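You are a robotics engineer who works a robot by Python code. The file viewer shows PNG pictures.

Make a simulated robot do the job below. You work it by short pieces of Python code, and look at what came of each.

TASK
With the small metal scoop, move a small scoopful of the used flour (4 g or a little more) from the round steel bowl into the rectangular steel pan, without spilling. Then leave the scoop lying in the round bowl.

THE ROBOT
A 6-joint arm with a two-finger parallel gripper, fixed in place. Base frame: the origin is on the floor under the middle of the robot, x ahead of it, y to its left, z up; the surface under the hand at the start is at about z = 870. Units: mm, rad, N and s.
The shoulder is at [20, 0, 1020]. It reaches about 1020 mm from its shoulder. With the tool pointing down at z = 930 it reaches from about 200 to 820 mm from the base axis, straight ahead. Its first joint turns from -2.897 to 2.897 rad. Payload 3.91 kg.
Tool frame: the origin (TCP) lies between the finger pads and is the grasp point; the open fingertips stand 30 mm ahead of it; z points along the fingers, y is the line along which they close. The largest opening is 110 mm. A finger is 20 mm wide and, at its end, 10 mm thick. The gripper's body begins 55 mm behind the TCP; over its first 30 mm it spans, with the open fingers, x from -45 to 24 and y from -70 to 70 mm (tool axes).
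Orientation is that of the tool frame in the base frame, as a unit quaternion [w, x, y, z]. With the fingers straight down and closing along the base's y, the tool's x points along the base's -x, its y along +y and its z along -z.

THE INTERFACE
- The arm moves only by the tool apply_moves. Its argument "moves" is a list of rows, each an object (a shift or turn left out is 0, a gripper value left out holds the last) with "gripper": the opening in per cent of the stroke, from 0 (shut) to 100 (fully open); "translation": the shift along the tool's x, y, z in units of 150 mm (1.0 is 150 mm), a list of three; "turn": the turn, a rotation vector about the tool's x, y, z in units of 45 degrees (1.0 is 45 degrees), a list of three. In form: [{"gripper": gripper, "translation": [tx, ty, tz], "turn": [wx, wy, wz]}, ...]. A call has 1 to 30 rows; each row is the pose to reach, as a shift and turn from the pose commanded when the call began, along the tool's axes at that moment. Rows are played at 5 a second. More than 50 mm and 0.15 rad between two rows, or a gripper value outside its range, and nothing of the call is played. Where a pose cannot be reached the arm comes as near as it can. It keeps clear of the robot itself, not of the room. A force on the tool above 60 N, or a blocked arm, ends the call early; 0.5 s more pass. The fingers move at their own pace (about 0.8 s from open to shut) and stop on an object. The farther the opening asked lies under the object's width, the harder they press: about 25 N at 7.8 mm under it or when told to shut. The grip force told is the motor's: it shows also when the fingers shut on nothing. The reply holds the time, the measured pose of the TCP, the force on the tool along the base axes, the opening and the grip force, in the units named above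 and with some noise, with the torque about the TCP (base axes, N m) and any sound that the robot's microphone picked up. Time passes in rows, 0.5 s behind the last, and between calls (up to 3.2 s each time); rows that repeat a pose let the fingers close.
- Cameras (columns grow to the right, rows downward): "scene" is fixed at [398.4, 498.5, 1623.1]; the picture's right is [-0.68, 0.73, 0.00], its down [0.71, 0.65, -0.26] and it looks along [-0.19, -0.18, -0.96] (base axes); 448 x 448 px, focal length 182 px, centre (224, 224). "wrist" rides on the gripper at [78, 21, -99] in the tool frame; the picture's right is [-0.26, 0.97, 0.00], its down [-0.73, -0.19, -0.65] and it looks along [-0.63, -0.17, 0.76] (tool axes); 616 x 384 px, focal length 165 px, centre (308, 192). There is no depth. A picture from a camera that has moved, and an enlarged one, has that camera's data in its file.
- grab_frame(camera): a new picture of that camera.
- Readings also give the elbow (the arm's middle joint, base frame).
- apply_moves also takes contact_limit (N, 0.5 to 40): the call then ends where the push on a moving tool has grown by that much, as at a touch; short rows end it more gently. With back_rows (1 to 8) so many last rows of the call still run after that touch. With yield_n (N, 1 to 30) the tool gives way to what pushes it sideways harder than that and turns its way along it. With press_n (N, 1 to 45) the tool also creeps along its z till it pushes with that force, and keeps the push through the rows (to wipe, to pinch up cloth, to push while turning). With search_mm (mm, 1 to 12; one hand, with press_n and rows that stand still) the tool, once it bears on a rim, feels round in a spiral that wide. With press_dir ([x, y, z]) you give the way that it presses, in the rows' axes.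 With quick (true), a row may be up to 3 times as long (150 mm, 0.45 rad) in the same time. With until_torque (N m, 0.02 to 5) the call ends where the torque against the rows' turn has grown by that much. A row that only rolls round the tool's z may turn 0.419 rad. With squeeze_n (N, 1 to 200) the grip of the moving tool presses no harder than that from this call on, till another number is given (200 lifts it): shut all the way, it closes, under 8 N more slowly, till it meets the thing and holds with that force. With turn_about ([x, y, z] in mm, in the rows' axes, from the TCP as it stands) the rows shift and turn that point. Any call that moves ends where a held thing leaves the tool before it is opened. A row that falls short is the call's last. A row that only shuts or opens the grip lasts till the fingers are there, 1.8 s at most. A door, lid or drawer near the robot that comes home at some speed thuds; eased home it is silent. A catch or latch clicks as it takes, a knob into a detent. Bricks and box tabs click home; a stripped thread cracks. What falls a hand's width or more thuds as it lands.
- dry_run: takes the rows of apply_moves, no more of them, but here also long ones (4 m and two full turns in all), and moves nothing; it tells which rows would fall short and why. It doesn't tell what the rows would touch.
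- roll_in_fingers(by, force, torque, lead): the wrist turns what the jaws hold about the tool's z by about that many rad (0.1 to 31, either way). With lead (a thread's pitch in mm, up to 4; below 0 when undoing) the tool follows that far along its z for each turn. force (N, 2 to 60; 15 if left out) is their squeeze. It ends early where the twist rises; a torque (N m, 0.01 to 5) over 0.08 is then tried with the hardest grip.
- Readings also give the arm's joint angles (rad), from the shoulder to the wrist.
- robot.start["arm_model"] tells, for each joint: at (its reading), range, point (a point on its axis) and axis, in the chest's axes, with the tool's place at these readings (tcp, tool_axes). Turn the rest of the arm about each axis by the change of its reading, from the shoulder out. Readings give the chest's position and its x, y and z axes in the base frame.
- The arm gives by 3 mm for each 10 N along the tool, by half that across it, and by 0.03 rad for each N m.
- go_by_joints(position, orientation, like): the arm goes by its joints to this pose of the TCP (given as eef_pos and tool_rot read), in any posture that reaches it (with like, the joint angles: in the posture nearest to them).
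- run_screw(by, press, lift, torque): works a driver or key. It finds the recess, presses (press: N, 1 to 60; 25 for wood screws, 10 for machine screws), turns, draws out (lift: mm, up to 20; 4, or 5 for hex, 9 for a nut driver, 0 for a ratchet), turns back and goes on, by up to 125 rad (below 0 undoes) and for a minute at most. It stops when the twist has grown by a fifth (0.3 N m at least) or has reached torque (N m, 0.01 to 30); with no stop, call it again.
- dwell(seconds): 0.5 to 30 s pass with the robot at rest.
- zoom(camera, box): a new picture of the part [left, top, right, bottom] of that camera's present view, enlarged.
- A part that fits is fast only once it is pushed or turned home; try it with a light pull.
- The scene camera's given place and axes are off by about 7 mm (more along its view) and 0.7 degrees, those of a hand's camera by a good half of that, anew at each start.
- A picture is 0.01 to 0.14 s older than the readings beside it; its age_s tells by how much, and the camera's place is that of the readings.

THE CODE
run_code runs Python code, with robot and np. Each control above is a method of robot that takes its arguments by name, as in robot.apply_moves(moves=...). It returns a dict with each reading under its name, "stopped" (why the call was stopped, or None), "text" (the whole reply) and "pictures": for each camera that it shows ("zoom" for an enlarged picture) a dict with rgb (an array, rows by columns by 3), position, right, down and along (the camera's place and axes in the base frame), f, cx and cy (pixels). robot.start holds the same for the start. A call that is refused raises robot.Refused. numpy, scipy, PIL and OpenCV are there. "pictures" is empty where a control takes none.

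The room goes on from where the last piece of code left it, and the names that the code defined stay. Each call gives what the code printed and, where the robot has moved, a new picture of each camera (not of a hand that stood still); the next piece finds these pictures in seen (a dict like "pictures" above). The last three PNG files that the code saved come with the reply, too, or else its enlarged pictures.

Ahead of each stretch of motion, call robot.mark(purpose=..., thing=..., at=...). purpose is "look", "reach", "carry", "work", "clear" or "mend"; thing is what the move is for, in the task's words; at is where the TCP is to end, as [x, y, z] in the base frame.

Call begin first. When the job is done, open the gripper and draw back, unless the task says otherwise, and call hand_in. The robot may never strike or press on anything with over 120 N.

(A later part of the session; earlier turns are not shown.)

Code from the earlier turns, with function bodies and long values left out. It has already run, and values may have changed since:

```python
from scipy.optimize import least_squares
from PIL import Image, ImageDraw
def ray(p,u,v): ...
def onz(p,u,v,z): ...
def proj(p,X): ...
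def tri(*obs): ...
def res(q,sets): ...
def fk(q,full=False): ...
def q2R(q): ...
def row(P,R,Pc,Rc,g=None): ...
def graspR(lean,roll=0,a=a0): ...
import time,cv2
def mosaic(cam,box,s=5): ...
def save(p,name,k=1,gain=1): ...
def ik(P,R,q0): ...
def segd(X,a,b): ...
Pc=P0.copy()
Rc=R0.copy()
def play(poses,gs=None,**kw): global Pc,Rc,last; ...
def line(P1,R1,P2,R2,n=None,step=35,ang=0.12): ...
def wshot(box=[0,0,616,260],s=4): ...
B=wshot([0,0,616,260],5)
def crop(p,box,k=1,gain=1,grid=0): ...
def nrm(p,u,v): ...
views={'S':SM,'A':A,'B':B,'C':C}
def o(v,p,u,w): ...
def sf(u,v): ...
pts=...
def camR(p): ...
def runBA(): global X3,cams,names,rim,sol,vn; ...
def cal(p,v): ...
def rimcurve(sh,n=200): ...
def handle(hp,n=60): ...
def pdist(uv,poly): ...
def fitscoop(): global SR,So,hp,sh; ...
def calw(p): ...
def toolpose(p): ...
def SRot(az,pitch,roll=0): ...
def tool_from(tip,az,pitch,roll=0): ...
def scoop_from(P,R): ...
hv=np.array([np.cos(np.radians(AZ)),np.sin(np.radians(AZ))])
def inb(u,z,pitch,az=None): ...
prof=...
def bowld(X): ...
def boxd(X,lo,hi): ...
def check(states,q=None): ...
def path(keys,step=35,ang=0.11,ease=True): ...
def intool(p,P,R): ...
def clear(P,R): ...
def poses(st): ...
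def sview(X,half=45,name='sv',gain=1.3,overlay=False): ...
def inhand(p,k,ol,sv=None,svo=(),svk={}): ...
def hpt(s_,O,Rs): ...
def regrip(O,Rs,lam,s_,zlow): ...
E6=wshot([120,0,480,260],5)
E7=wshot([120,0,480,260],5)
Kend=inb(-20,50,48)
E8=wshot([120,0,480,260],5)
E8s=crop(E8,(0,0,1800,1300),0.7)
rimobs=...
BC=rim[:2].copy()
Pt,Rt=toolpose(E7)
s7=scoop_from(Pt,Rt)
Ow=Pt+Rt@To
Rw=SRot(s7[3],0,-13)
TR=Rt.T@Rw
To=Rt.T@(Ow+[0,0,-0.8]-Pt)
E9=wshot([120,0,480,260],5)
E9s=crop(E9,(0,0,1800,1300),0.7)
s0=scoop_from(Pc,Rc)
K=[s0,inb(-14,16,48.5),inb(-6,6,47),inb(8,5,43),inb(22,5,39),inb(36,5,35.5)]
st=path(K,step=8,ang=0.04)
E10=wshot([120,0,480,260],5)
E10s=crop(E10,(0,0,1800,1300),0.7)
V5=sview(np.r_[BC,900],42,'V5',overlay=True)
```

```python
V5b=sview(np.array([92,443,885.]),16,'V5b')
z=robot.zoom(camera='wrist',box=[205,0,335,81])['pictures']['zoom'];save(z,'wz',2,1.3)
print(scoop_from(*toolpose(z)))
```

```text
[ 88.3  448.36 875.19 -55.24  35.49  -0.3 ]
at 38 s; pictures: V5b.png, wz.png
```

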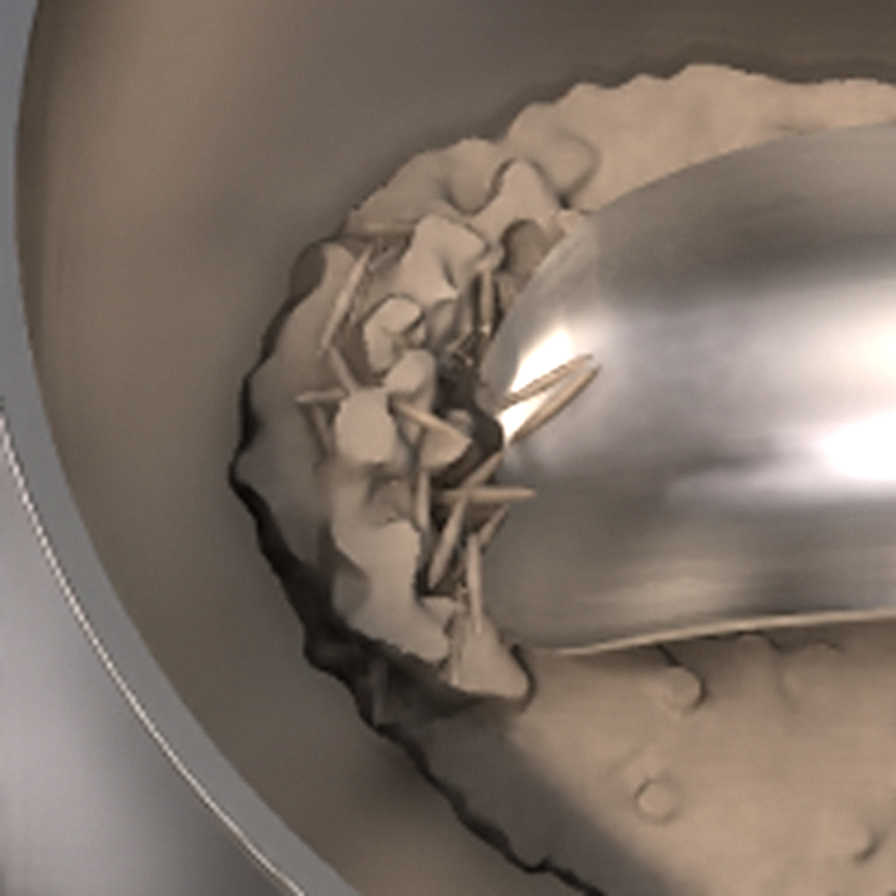

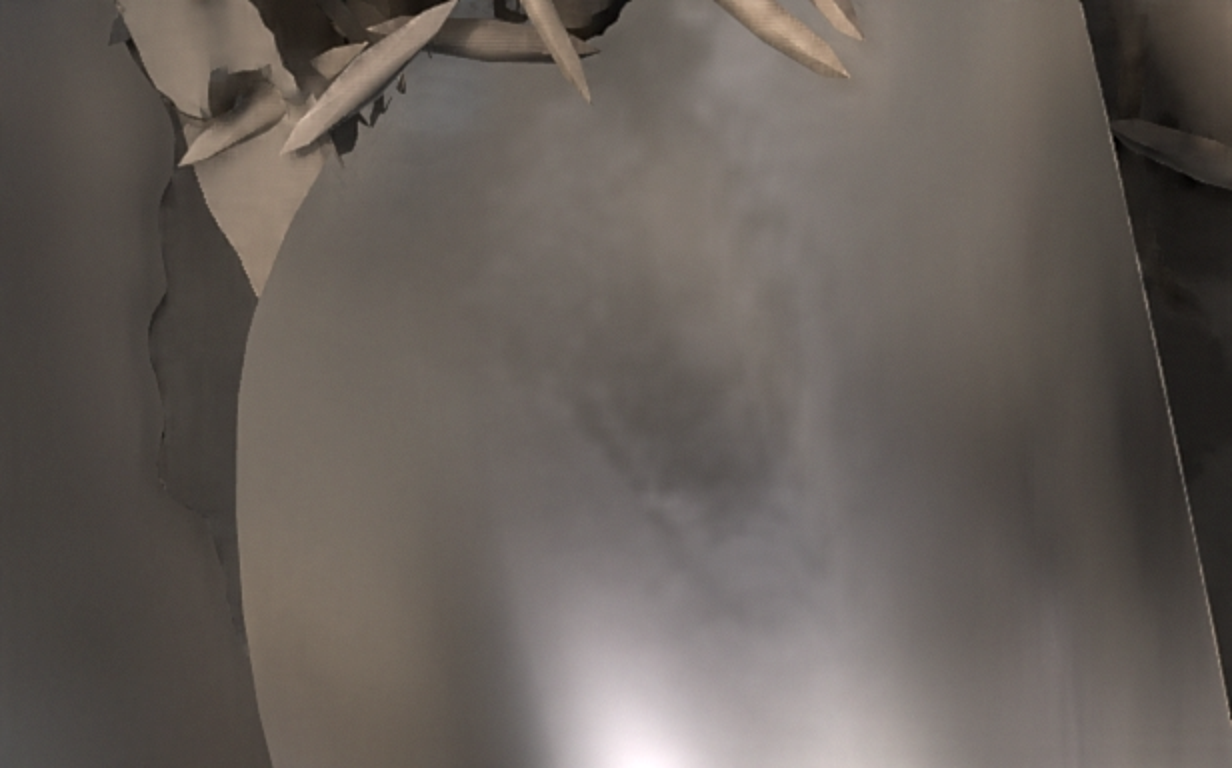

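```python
s0=scoop_from(Pc,Rc)
K=[s0,inb(46,4.5,33),inb(56,6,30.5),inb(65,10,28),inb(72,15,25.5)]
st=path(K,step=6,ang=0.04)
print({k:round(min(clear(*p)[k] for p in poses(st))) for k in('box','heel','lip','fing','hand')})
robot.mark(purpose='work',thing='used flour',at=list(map(float,poses(st)[-1][0])))
r=play(poses(st),contact_limit=3.5)
def uz():
    s_=scoop_from(*toolpose(robot.grab_frame(camera='wrist')['pictures']['wrist']));print('u,z,pitch',round((s_[:2]-BC)@hv,1),round(s_[2]-870,1),round(s_[4],1),s_)
uz()
E11=wshot([120,0,480,260],5);E11s=crop(E11,(0,0,1800,1300),0.7);save(E11s,'E11',1,1.3)
V6=sview(np.r_[BC,900],42,'V6',overlay=True)
```

```text
{'box': 26, 'heel': 38, 'lip': 0, 'fing': 31, 'hand': 6}
clock: 40.1
eef_pos: [33.6, 520.1, 982.4]
tool_rot: [-0.069, 0.851, -0.515, 0.075]
wrist_force: [-1.0, 0.9, -0.2]
torque: [0.05, 0.09, 0.01]
grip_width: 16.7
grasp_force: 24.7
joint angles: [-1.625, 0.508, 0.0, 1.569, -0.236, 1.049, -0.314]
elbow: [11.5, 174.1, 1400.4]
joints allow a turn about the tool's z of: [3.316, -2.618]
chest position: [-0.5, -0.2, 1020.3]
chest axes: [[1.0, 0.0, 0.0], [0.0, 1.0, 0.0], [0.0, 0.0, 1.0]]
err [-0.48 -1.31  1.4 ] [0.2  0.02 0.01]
u,z,pitch 71.8 14.0 25.6 [108.75 419.18 883.96 -54.76  25.64   0.15]
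at 48 s; pictures: scene, wrist, E11.png, V6.png
```

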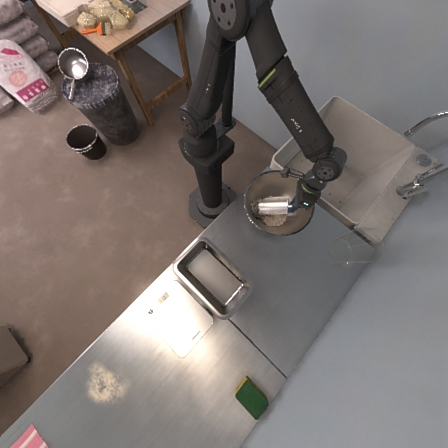

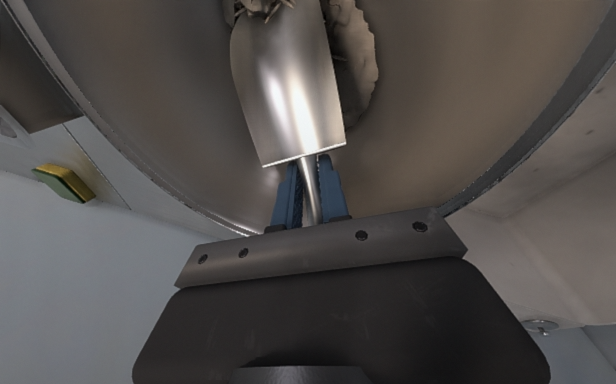

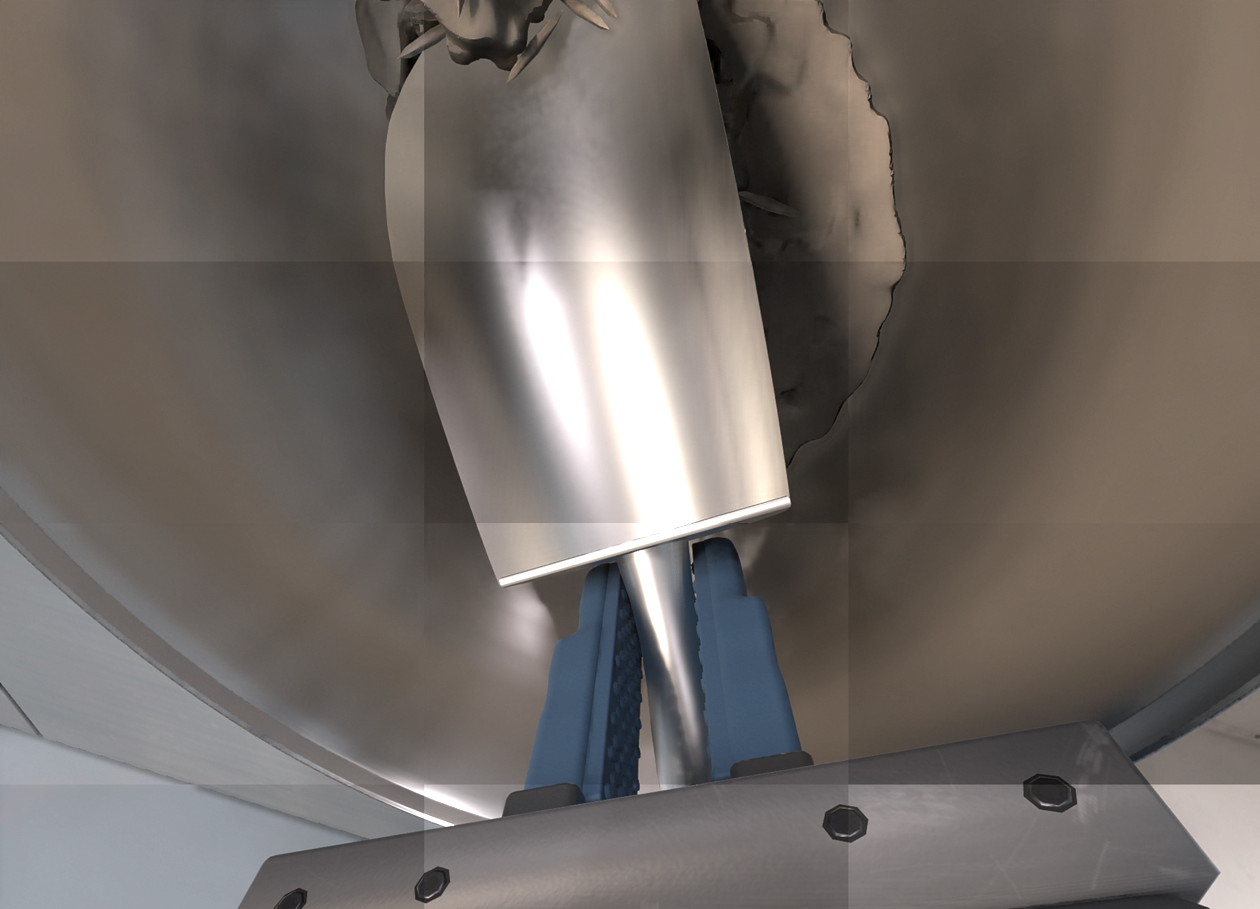

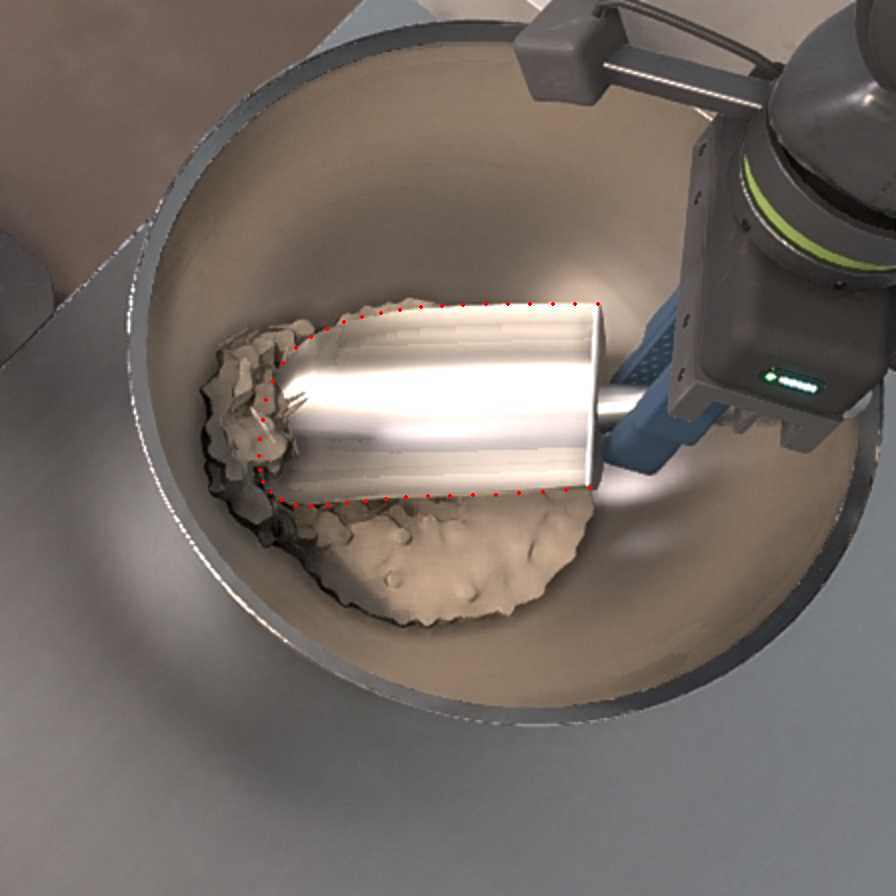

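```python
import os,glob
fs=sorted(glob.glob('*wrist*.png'));print(fs[-12:])
def fitrim(V,uvs):
    X=np.array([onz(V,*uv,rim[2]) for uv in uvs]);s=least_squares(lambda q:np.hypot(*(X[:,:2]-q).T)-rim[3],BC);return s.x,np.abs(s.fun).max()
print(fitrim(V5,[(470,21),(300,66),(190,175),(147,330),(178,490),(290,638),(430,712),(560,728),(700,701),(830,607)]))
print(fitrim(V6,[(460,19),(300,58),(175,168),(127,330),(160,490),(270,635),(410,708),(540,726),(690,695),(830,582)]))
```

```text
[]
(array([ 68.65, 476.68]), np.float64(2.609509191279642))
(array([ 72.37, 471.76]), np.float64(1.6801531362793583))
at 48 s; pictures: none, as the robot has not moved
```

```python
fs=sorted(os.listdir('.'));print(len(fs),[f for f in fs if 'zoom' not in f])
```

```text
43 ['.link', '.mark', '.new', '.shown', 'A.png', 'Af.png', 'As.png', 'B.png', 'Bf.png', 'C.png', 'Cs.png', 'D.png', 'E.png', 'E10.png', 'E11.png', 'E2.png', 'E3.png', 'E4.png', 'E5.png', 'E6.png', 'E7.png', 'E8.png', 'E9.png', 'F.png', 'H1.png', 'H2.png', 'H3.png', 'SM.png', 'S_arm.png', 'S_fl.png', 'Ss.png', 'V1.png', 'V2.png', 'V3.png', 'V4.png', 'V5.png', 'V5b.png', 'V6.png', 'now.json', 'pics', 'printed.txt', 'prof.png', 'wz.png']
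at 48 s; pictures: none, as the robot has not moved
```

```python
fs=sorted(glob.glob('pics/*wrist*.png'));print(fs)
```

```text
['pics/000_wrist.png', 'pics/001_wrist.png', 'pics/018_wrist.png', 'pics/020_wrist.png', 'pics/033_wrist.png', 'pics/034_wrist.png', 'pics/058_wrist.png', 'pics/083_wrist.png', 'pics/090_wrist.png', 'pics/115_wrist.png', 'pics/116_wrist.png', 'pics/117_wrist.png', 'pics/118_wrist.png', 'pics/119_wrist.png', 'pics/122_wrist.png', 'pics/135_wrist.png', 'pics/137_wrist.png', 'pics/150_wrist.png', 'pics/153_wrist.png', 'pics/155_wrist.png', 'pics/169_wrist.png', 'pics/170_wrist.png', 'pics/171_wrist.png', 'pics/185_wrist.png', 'pics/198_wrist.png', 'pics/200_wrist.png', 'pics/202_wrist.png', 'pics/215_wrist.png', 'pics/217_wrist.png', 'pics/231_wrist.png', 'pics/233_wrist.png', 'pics/246_wrist.png', 'pics/248_wrist.png', 'pics/262_wrist.png', 'pics/263_wrist.png', 'pics/265_wrist.png', 'pics/279_wrist.png', 'pics/280_wrist.png', 'pics/282_wrist.png', 'pics/296_wrist.png', 'pics/297_wrist.png', 'pics/301_wrist.png', 'pics/302_wrist.png', 'pics/316_wrist.png', 'pics/317_wrist.png']
at 48 s; pictures: none, as the robot has not moved
```

```python
def full(p,fn):
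    q=dict(p);q['f']=p['f']/5;q['cx']=308;q['cy']=192;q['rgb']=np.array(Image.open(fn).convert('RGB'));return calw(q)
ims=[]
for p,fn in((E6,'pics/198_wrist.png'),(E7,'pics/215_wrist.png')):
    c=crop(full(p,fn),(490,0,616,75),8,1.8);im=Image.fromarray(c['rgb']);d=ImageDraw.Draw(im)
    for rr,zz in prof[1:9]:
        X=np.array([[BC[0]+rr*np.cos(t),BC[1]+rr*np.sin(t),870+zz] for t in np.linspace(-1,2.6,120)])
        for a,b in proj(c,X): d.point([a,b],fill='yellow')
    ims.append(np.array(im));cE7=c
Image.fromarray(np.vstack(ims)).save('sil.png')
V6b=sview(np.array([108,420,895.]),16,'V6b')
```

```text
at 52 s; pictures: sil.png, V6b.png
```

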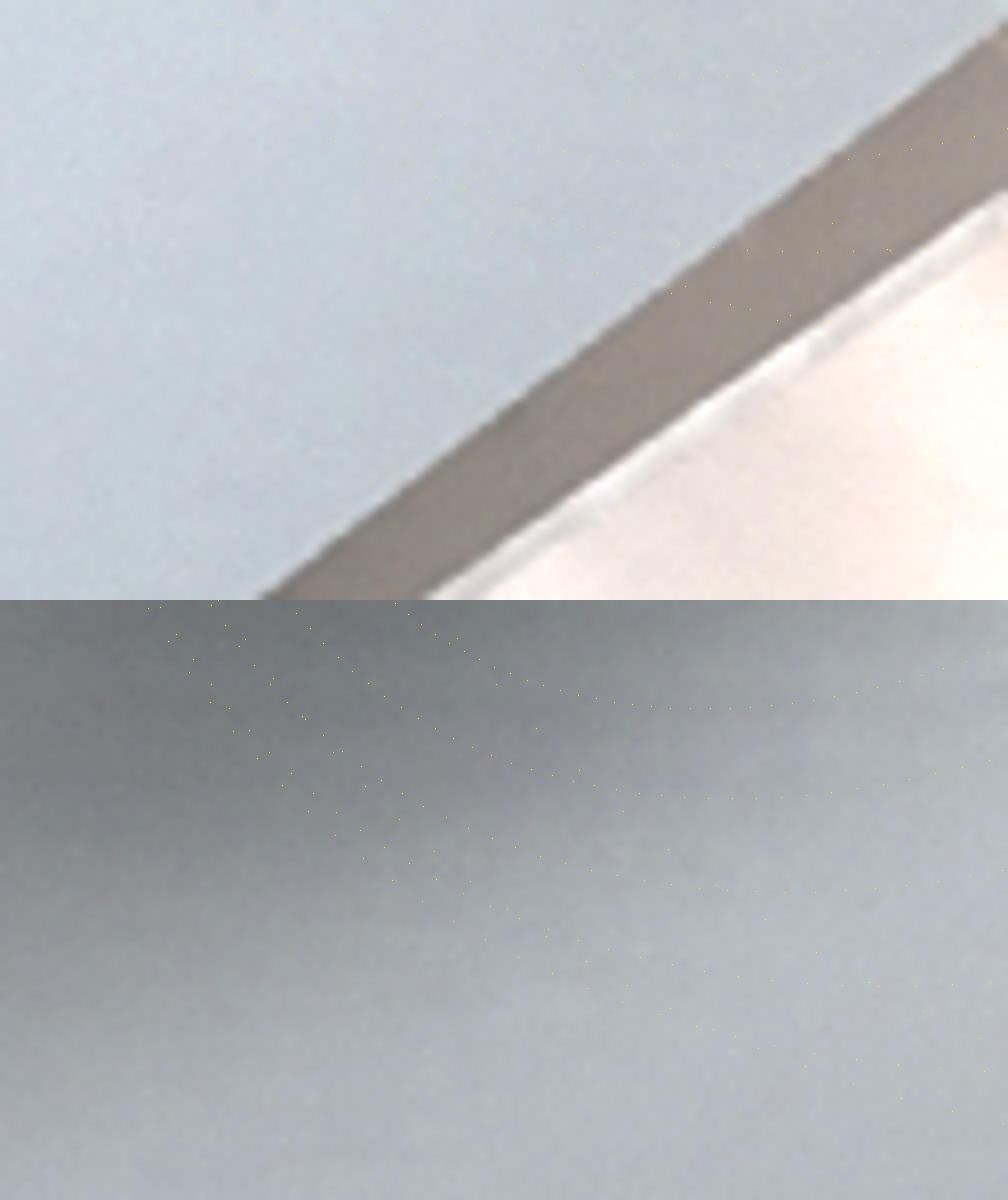

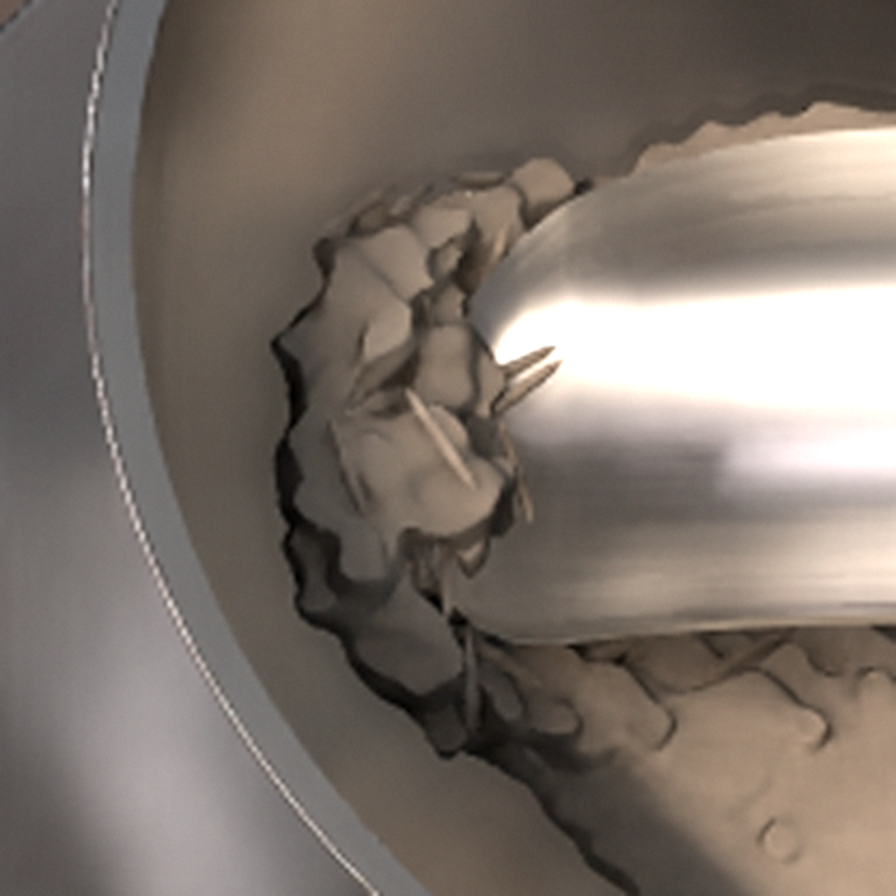

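```python
ims=[]
for p,fn in((E6,'pics/217_wrist.png'),(E7,'pics/233_wrist.png')):
    c=crop(full(p,fn),(490,0,616,75),8,1.8);im=Image.fromarray(c['rgb']);d=ImageDraw.Draw(im)
    for rr,zz in prof[1:9]:
        X=np.array([[BC[0]+rr*np.cos(t),BC[1]+rr*np.sin(t),870+zz] for t in np.linspace(-1,2.6,120)])
        d.line([tuple(x) for x in proj(c,X)[40:]],fill='yellow')
    ims.append(np.array(im));cE7=c
Image.fromarray(np.vstack(ims)).save('sil.png')
```

```text
at 52 s; pictures: sil.png
```

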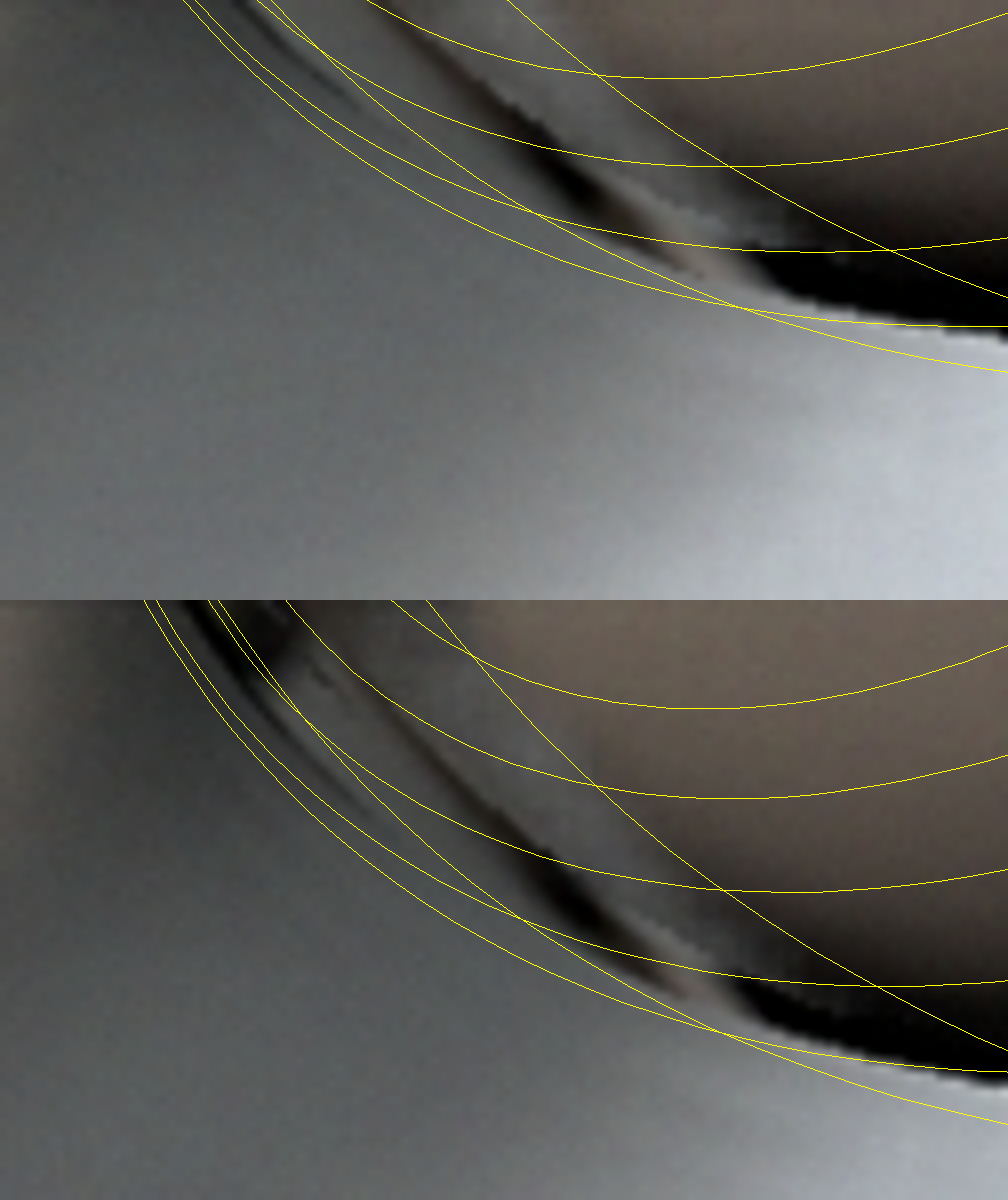

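```python
BC0=BC.copy();BC=BC0+hv*6.5;print(BC)
ct=intool(calw(E11s),*toolpose(E11))
print([onz(ct,*uv,-55) for uv in[(268,857),(1095,720)]])
cw=calw(E11s);print(fitrim(cw,[(0,555),(115,675),(260,785),(365,836),(1135,757),(1260,683)]))
prof=np.array([(0,3),(40,3)]+[(np.sqrt(119**2-(115-z)**2),z) for z in (6,12,20,30,45,60,80,100)]+[(121,124),(129,124)])
boxp=np.array([[x,y,z] for x in(-26,0,26) for y in(-66,-33,0,33,66) for z in np.arange(-55,-121,-8)]+[[-46,y,z] for y in(-25,0,25) for z in np.arange(-60,-115,-6)],float)
def wall(phi,th,R=118): return inb(R*np.sin(np.radians(phi)),115-R*np.cos(np.radians(phi)),th)
s0=scoop_from(Pc,Rc)
K=[s0,wall(43,21.5,118.7),wall(53,16,118.2),wall(63,10),wall(72,3),wall(79,-4,117.5)]
st=path(K,step=9,ang=0.05);_=check(st)
```

```text
[ 71.28 472.7 ]
[array([ 21.97, -55.06, -55.  ]), array([ 22.14,  55.14, -55.  ])]
(array([ 71.32, 499.38]), np.float64(4.558065191870256))
[110 417 887 -55  25   0] q [-1.62  0.51  1.56 -0.24  1.06 -0.32] d 2 0.01 box 27 wrist 129 cam 92 fing 39 hand 0 heel 42 lip 1 pan 212
[113 413 890 -55  24   0] q [-1.62  0.51  1.56 -0.25  1.08 -0.31] d 3 0.02 box 27 wrist 130 cam 94 fing 42 hand 3 heel 44 lip 0 pan 210
[117 408 896 -55  22   0] q [-1.63  0.51  1.55 -0.26  1.11 -0.31] d 4 0.03 box 28 wrist 130 cam 97 fing 47 hand 6 heel 48 lip 0 pan 207
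[120 403 903 -55  20   0] q [-1.63  0.52  1.54 -0.28  1.15 -0.31] d 3 0.04 box 28 wrist 130 cam 101 fing 51 hand 8 heel 52 lip 0 pan 204
[123 398 909 -55  18   0] q [-1.64  0.53  1.53 -0.29  1.19 -0.3 ] d 3 0.04 box 27 wrist 129 cam 104 fing 55 hand 10 heel 56 lip 0 pan 201
[126 394 916 -55  15   0] q [-1.64  0.54  1.51 -0.31  1.24 -0.3 ] d 2 0.04 box 26 wrist 127 cam 107 fing 58 hand 11 heel 60 lip 1 pan 199
[129 390 924 -55  13   0] q [-1.65  0.56  1.49 -0.33  1.28 -0.3 ] d 2 0.04 box 26 wrist 125 cam 110 fing 61 hand 12 heel 62 lip 1 pan 197
[132 387 931 -55  10   0] q [-1.66  0.57  1.48 -0.35  1.33 -0.3 ] d 2 0.05 box 24 wrist 123 cam 113 fing 64 hand 13 heel 62 lip 1 pan 195
[134 384 939 -55   7   0] q [-1.66  0.59  1.45 -0.37  1.37 -0.3 ] d 1 0.05 box 22 wrist 119 cam 115 fing 65 hand 13 heel 62 lip 1 pan 193
[135 382 945 -55   4   0] q [-1.67  0.61  1.43 -0.38  1.42 -0.29] d 1 0.05 box 19 wrist 115 cam 116 fing 66 hand 13 heel 62 lip 1 pan 192
[136 380 952 -55   2   0] q [-1.68  0.64  1.41 -0.4   1.46 -0.29] d 1 0.05 box 15 wrist 109 cam 115 fing 67 hand 13 heel 62 lip 1 pan 191
[137 379 957 -55  -1   0] q [-1.69  0.66  1.39 -0.42  1.51 -0.29] d 2 0.05 box 10 wrist 103 cam 114 fing 66 hand 12 heel 63 lip 1 pan 191
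[137 378 961 -55  -3   0] q [-1.69  0.68  1.38 -0.43  1.53 -0.29] d 2 0.03 box 7 wrist 99 cam 113 fing 66 hand 12 heel 63 lip 1 pan 191
[137 378 963 -55  -4   0] q [-1.69  0.69  1.37 -0.44  1.55 -0.29] d 1 0.02 box 5 wrist 97 cam 113 fing 66 hand 12 heel 63 lip 1 pan 191
at 52 s; pictures: none, as the robot has not moved
```

```python
def rimover(p,C,name):
    c=calw(p);im=Image.fromarray(np.clip(c['rgb']*1.3,0,255).astype(np.uint8));d=ImageDraw.Draw(im)
    X=np.array([[C[0]+rim[3]*np.cos(t),C[1]+rim[3]*np.sin(t),rim[2]] for t in np.linspace(0.5,3.9,90)])
    for a,b in proj(c,X): d.ellipse([a-2,b-2,a+2,b+2],fill='red')
    im.resize((840,607)).save(name+'.png')
rimover(E9s,BC0,'r9');rimover(E10s,BC0,'r10');rimover(E11s,BC,'r11')
print(E9['position'],E10['position'],E11['position'])
```

```text
[  25.7  444.8 1104.1] [  31.7  440.5 1077.7] [  31.3  438.3 1078.9]
at 52 s; pictures: r9.png, r10.png, r11.png
```

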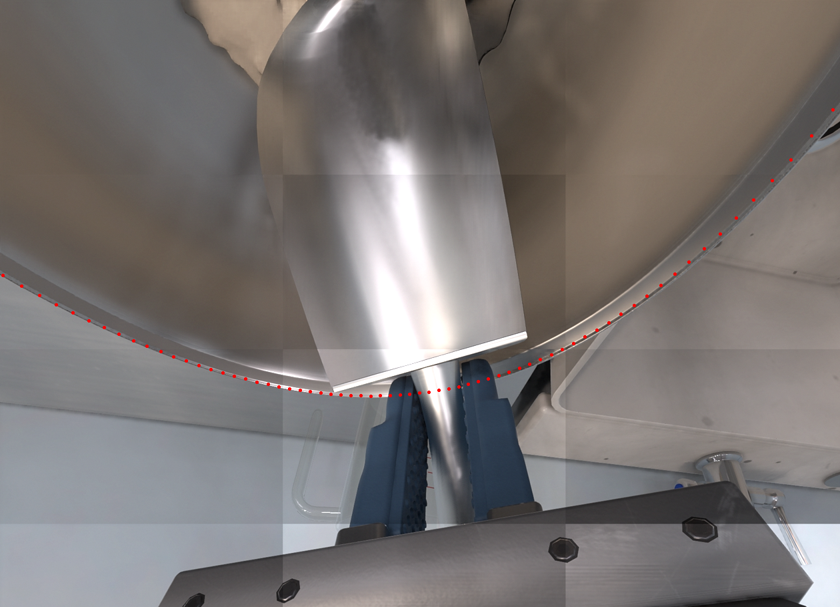

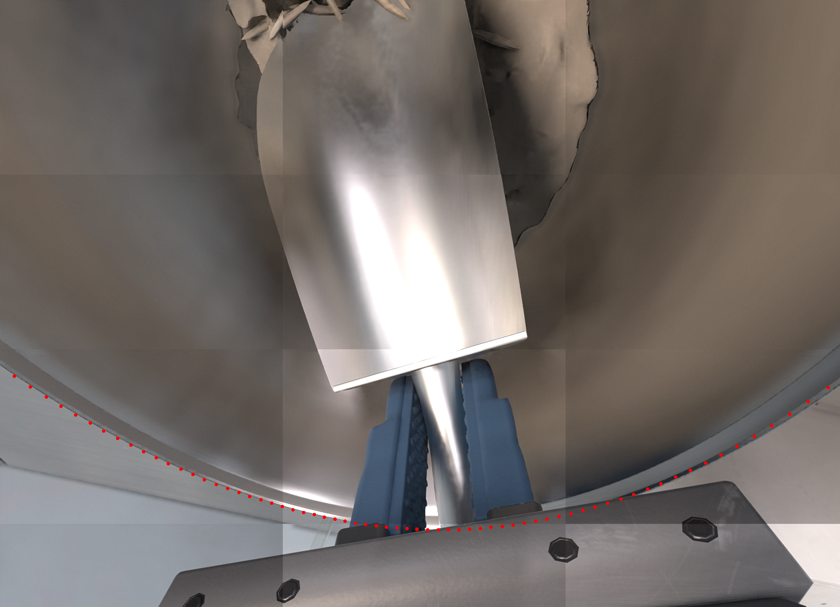

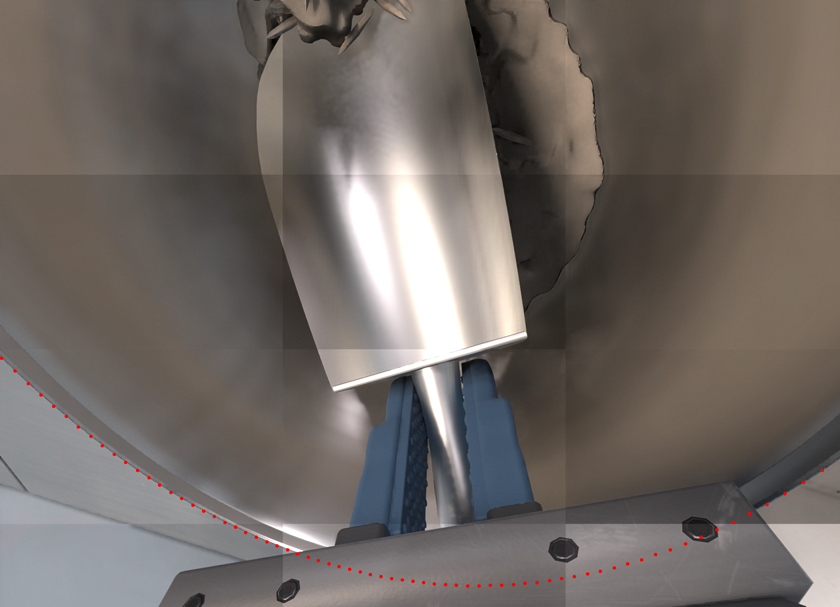

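```python
BC=BC0+hv*7.5
s0=scoop_from(Pc,Rc)
K=[s0,wall(43,21.5,118.5),wall(53,16,118.2),wall(63,10),wall(72,3)]
st=path(K,step=10,ang=0.055);print(len(st),{k:round(min(clear(*p)[k] for p in poses(st))) for k in('box','heel','lip','fing','hand')})
robot.mark(purpose='work',thing='used flour',at=list(map(float,poses(st)[-1][0])))
r=play(poses(st),contact_limit=5);uz()
E12=wshot([180,0,400,180],5);save(E12,'E12',1,1.3)
V7=sview(np.r_[BC0,900],42,'V7',overlay=True)
V7b=sview(st[-1][:3]-np.r_[hv*15,0],16,'V7b')
```

```text
11 {'box': 17, 'heel': 42, 'lip': 0, 'fing': 38, 'hand': 0}
clock: 54.9
eef_pos: [45.5, 504.6, 989.3]
tool_rot: [0.011, 0.838, -0.484, 0.249]
wrist_force: [-0.3, -0.4, -1.4]
torque: [0.01, 0.02, 0.01]
grip_width: 16.7
grasp_force: 24.8
joint angles: [-1.674, 0.62, 0.0, 1.429, -0.393, 1.435, -0.298]
elbow: [-3.5, 218.7, 1379.3]
joints allow a turn about the tool's z of: [3.316, -2.618]
chest position: [-0.5, -0.2, 1020.3]
chest axes: [[1.0, 0.0, 0.0], [0.0, 1.0, 0.0], [0.0, 0.0, 1.0]]
err [-0.41  0.09  0.57] [0.24 0.26 0.21]
u,z,pitch 112.5 77.5 3.4 [137.07 380.23 947.52 -54.87   3.39   0.05]
at 55 s; pictures: scene, wrist, E12.png, V7.png, V7b.png
```

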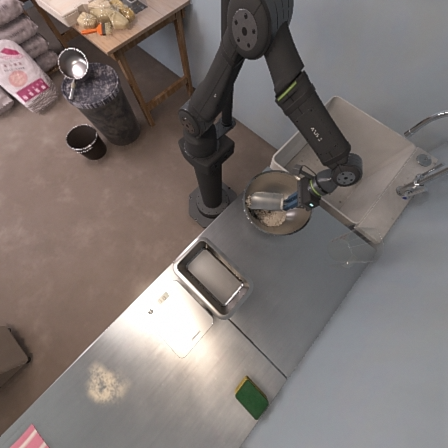

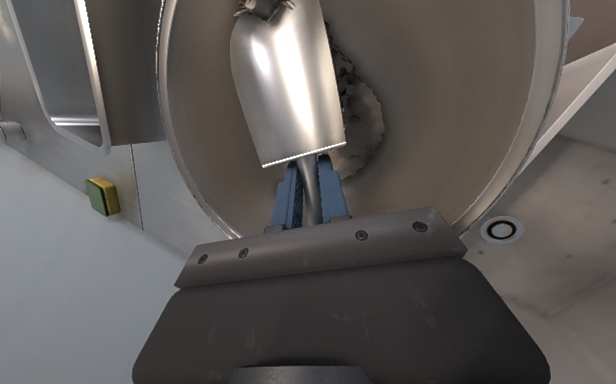

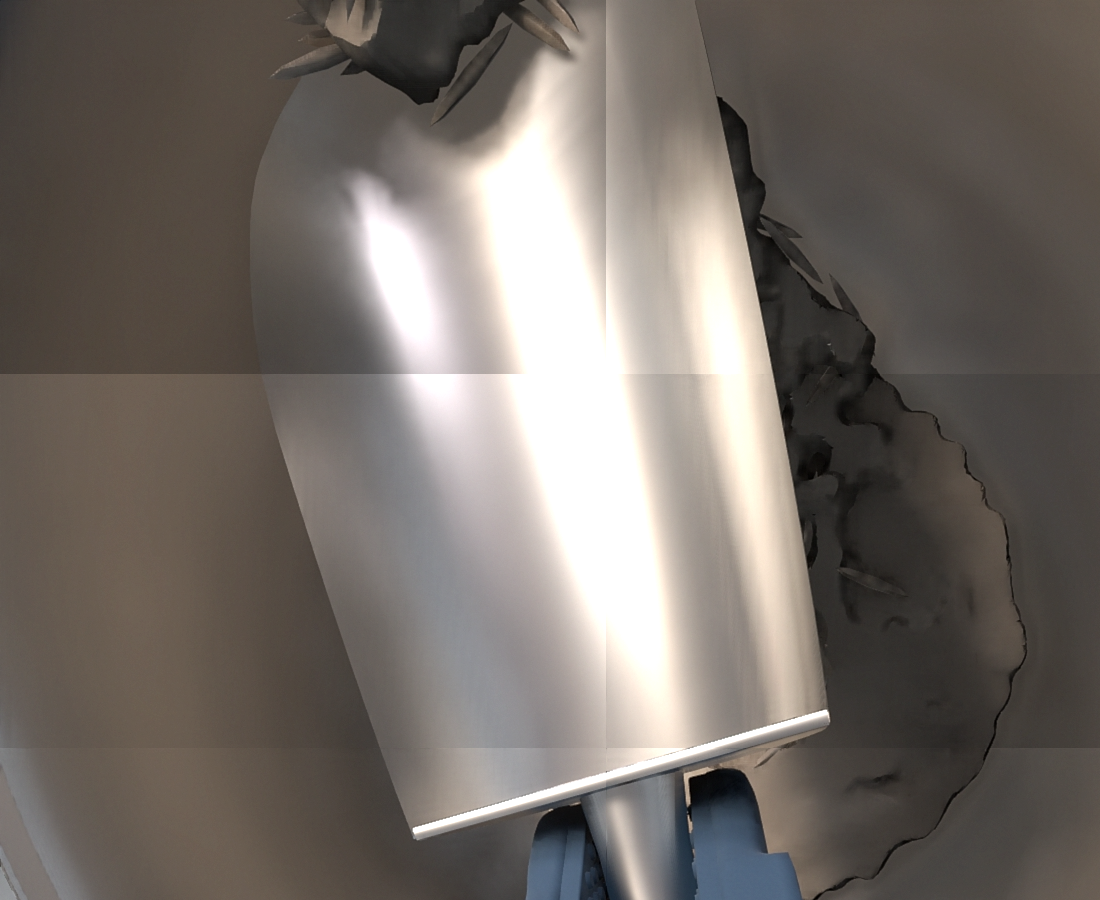

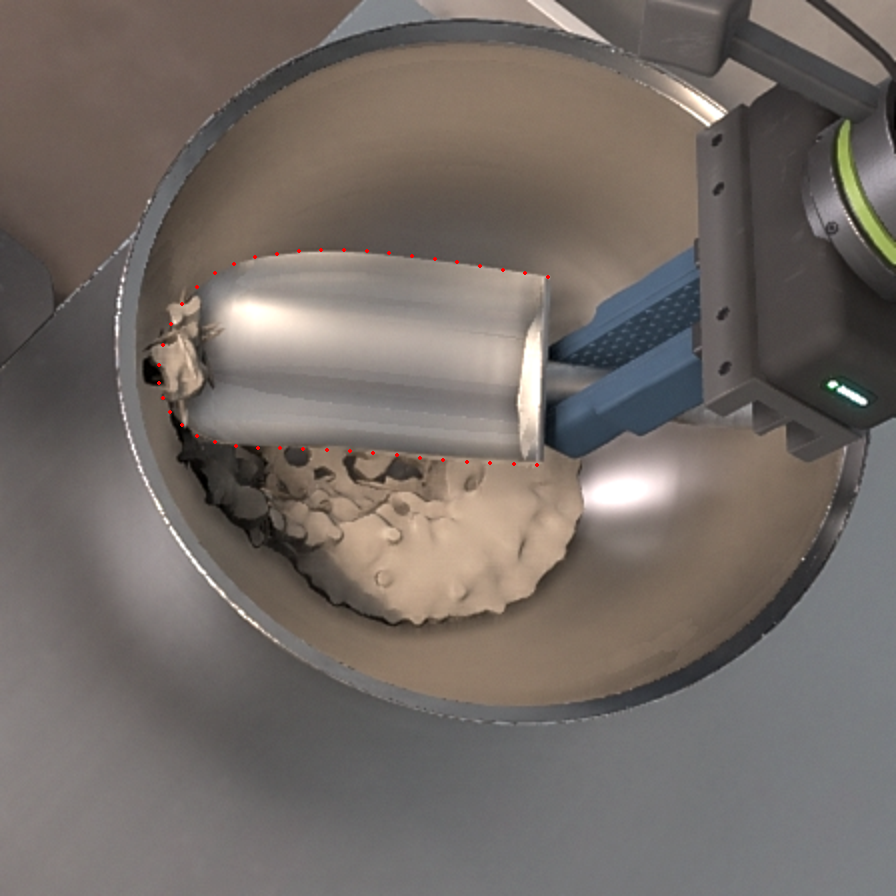

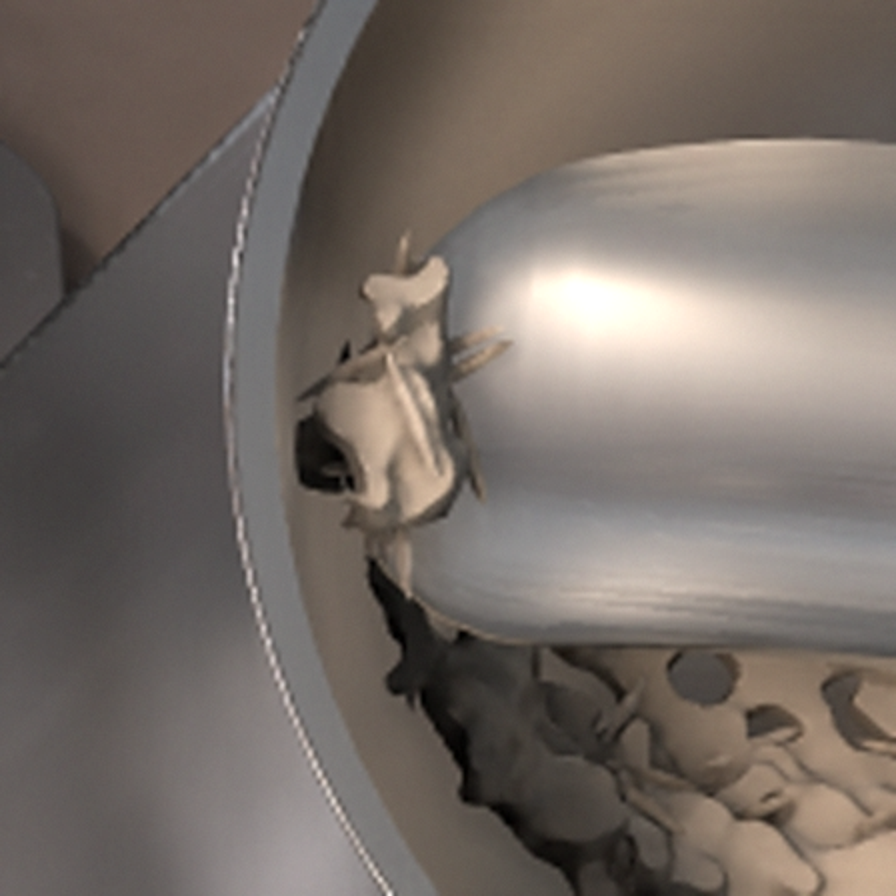

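```python
def ortho(c,C,z,half=90,k=5):
    g=np.arange(-half,half,1/k);lv=np.array([-hv[1],hv[0]])
    X=np.zeros((len(g),len(g),3));X[...,:2]=C-g[None,:,None]*hv+g[:,None,None]*lv;X[...,2]=z
    uv=proj(c,X).astype(np.float32)-.5
    return cv2.remap(c['rgb'],uv[...,0],uv[...,1],cv2.INTER_CUBIC)
a=ortho(cal(B,'B'),BC0,882,80,5);b=ortho(cal(E8,'E8'),BC0,882,80,5)
Image.fromarray(np.clip(np.hstack([a,b])*1.35,0,255).astype(np.uint8)).save('orth.png')
print(fitrim(V7,[(460,17),(300,53),(170,162),(114,330),(148,490),(260,635),(400,706),(530,724),(680,692),(815,582)]))
V7c=sview(np.array([100,445,895.]),22,'V7c',2.2)
z=robot.zoom(camera='wrist',box=[220,0,310,56])['pictures']['zoom'];save(z,'wz',2,2.0)
```

```text
(array([ 74.66, 468.52]), np.float64(1.4381440279244941))
at 55 s; pictures: orth.png, V7c.png, wz.png
```

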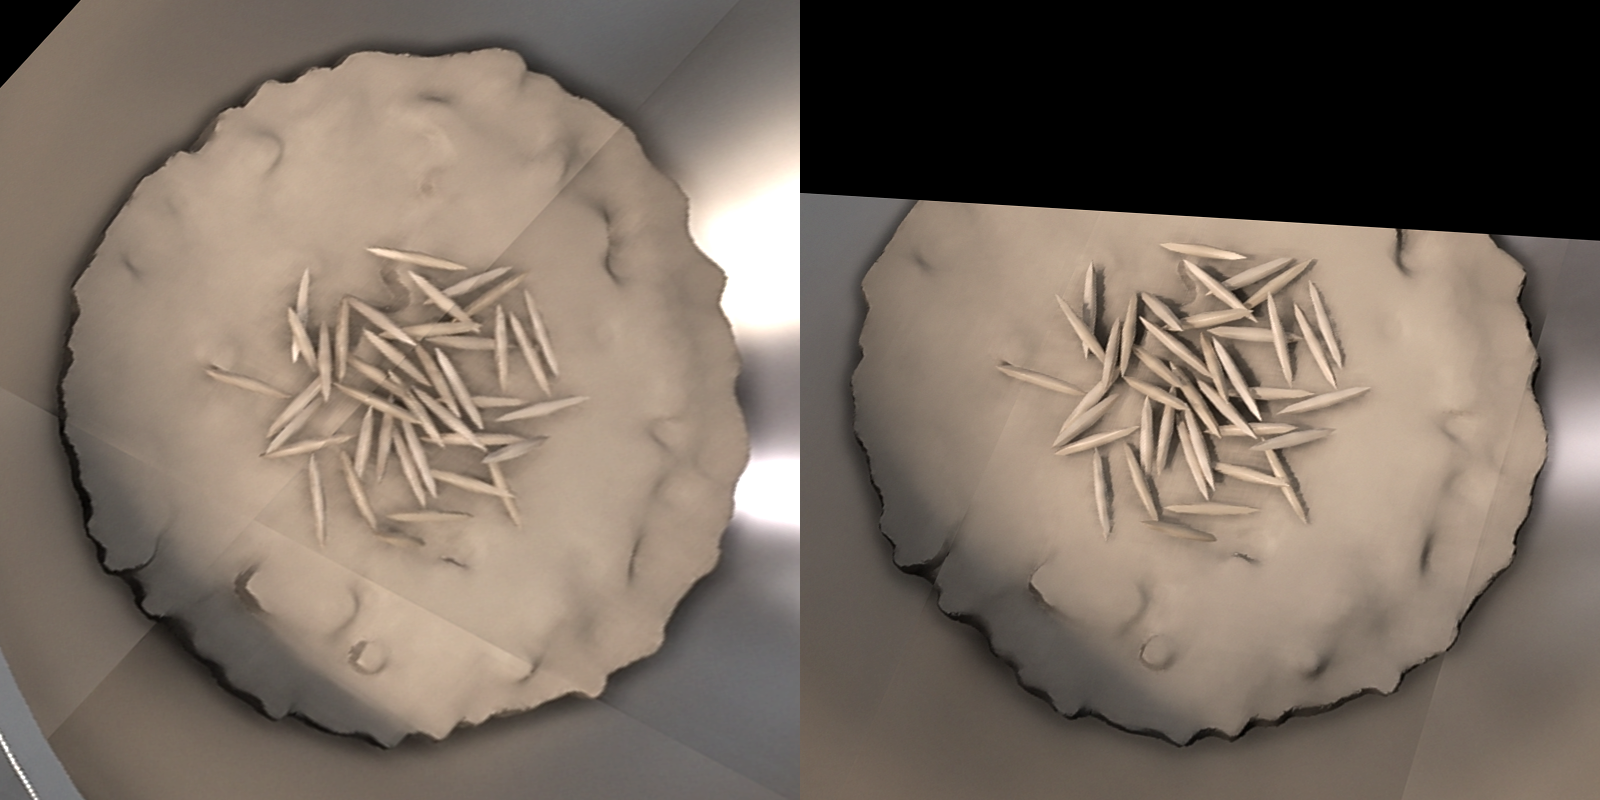

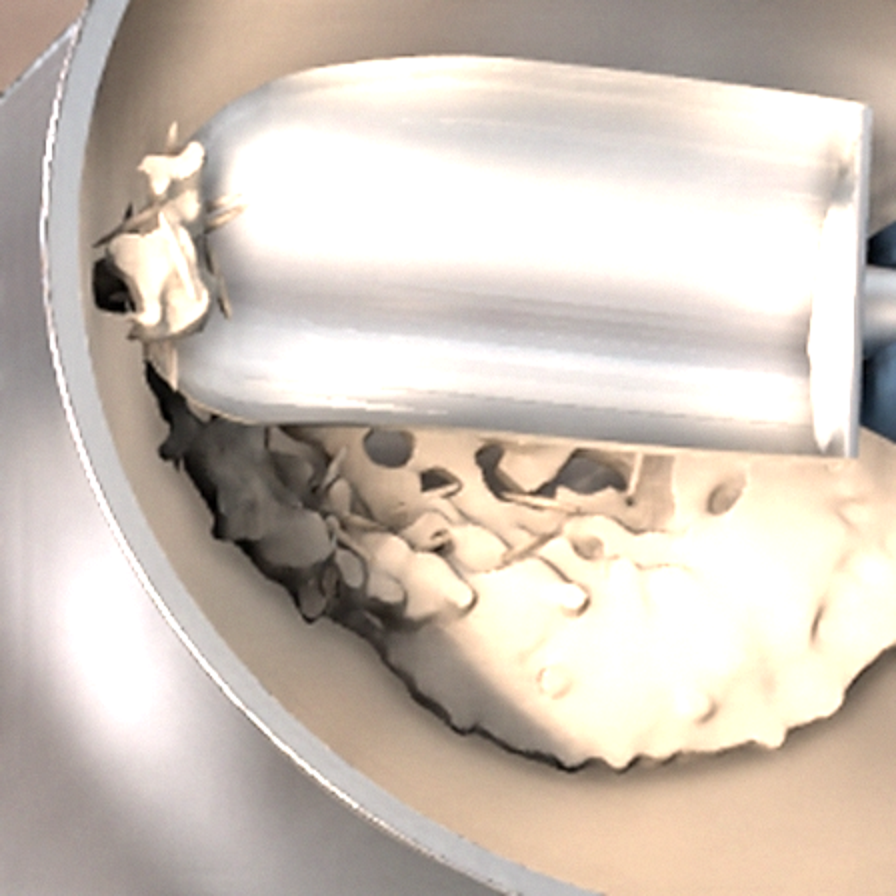

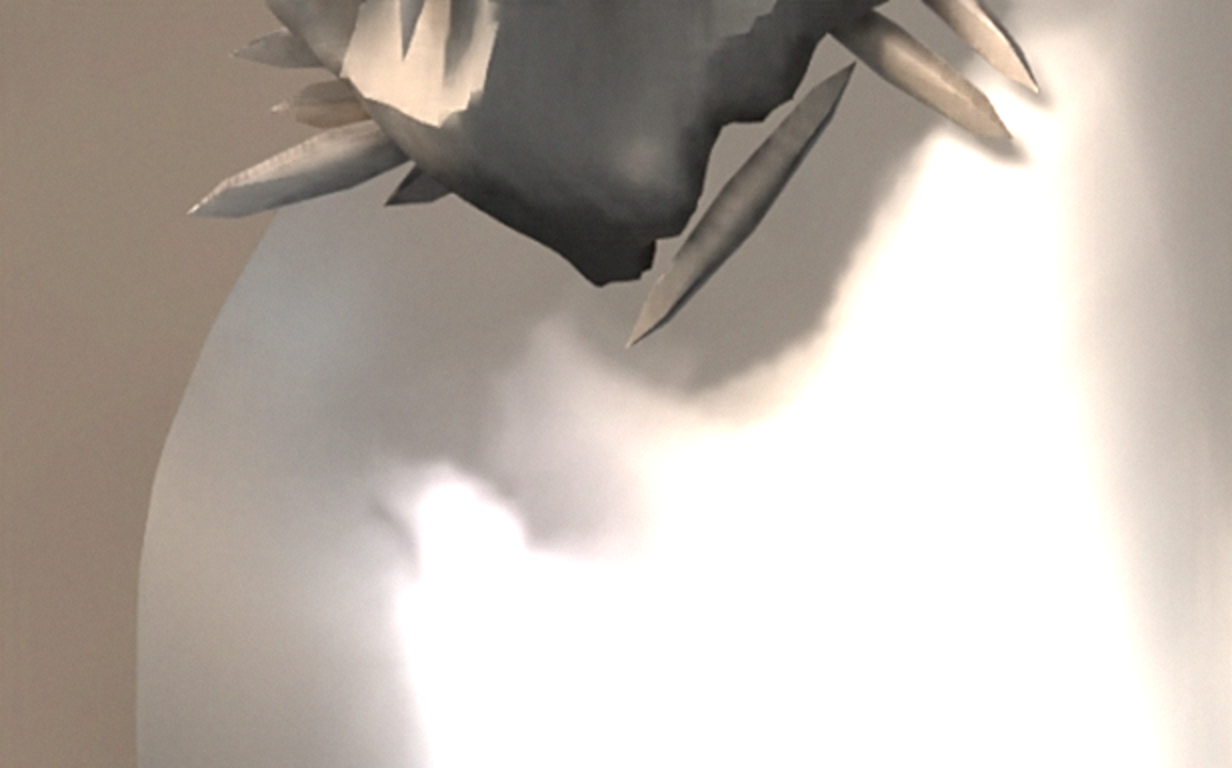

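```python
BC=BC0+hv*11
s0=scoop_from(Pc,Rc)
K=[s0,inb(98,84,2),inb(65,78,9),inb(35,58,22)]
st=path(K,step=14,ang=0.07);print(len(st),{k:round(min(clear(*p)[k] for p in poses(st))) for k in('box','heel','lip','fing','hand')})
robot.mark(purpose='work',thing='used flour',at=list(map(float,poses(st)[-1][0])))
_=check(st)
```

```text
9 {'box': 17, 'heel': 32, 'lip': 8, 'fing': 13, 'hand': -9}
[134 383 951 -55   2   0] q [-1.68  0.63  1.41 -0.4   1.46 -0.29] d 4 0.01 box 17 wrist 113 cam 116 fing 60 hand 6 heel 68 lip 8 pan 193
[130 389 954 -55   2   0] q [-1.69  0.65  1.38 -0.4   1.48 -0.29] d 9 0.01 box 19 wrist 115 cam 117 fing 53 hand -2 heel 71 lip 17 pan 198
[122 400 953 -55   4   0] q [-1.69  0.65  1.36 -0.38  1.47 -0.29] d 12 0.03 box 26 wrist 122 cam 117 fing 42 hand -9 heel 63 lip 28 pan 205
[115 410 950 -55   7   0] q [-1.69  0.64  1.35 -0.36  1.44 -0.29] d 12 0.06 box 37 wrist 133 cam 120 fing 32 hand -6 heel 54 lip 39 pan 212
[108 420 946 -55  11   0] q [-1.69  0.62  1.35 -0.33  1.4  -0.29] d 10 0.07 box 48 wrist 143 cam 123 fing 23 hand -0 heel 46 lip 48 pan 218
[102 429 941 -55  15   0] q [-1.68  0.6   1.36 -0.3   1.35 -0.3 ] d 7 0.07 box 55 wrist 150 cam 124 fing 17 hand 4 heel 40 lip 45 pan 223
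[ 97 435 935 -55  18   0] q [-1.68  0.58  1.38 -0.28  1.29 -0.3 ] d 4 0.07 box 60 wrist 155 cam 124 fing 14 hand 7 heel 35 lip 42 pan 227
[ 95 439 930 -55  21   0] q [-1.67  0.56  1.4  -0.26  1.25 -0.3 ] d 2 0.04 box 62 wrist 158 cam 123 fing 13 hand 9 heel 32 lip 41 pan 229
[ 94 440 928 -55  22   0] q [-1.66  0.55  1.41 -0.25  1.23 -0.31] d 1 0.02 box 63 wrist 159 cam 123 fing 13 hand 10 heel 32 lip 41 pan 229
at 55 s; pictures: none, as the robot has not moved
```

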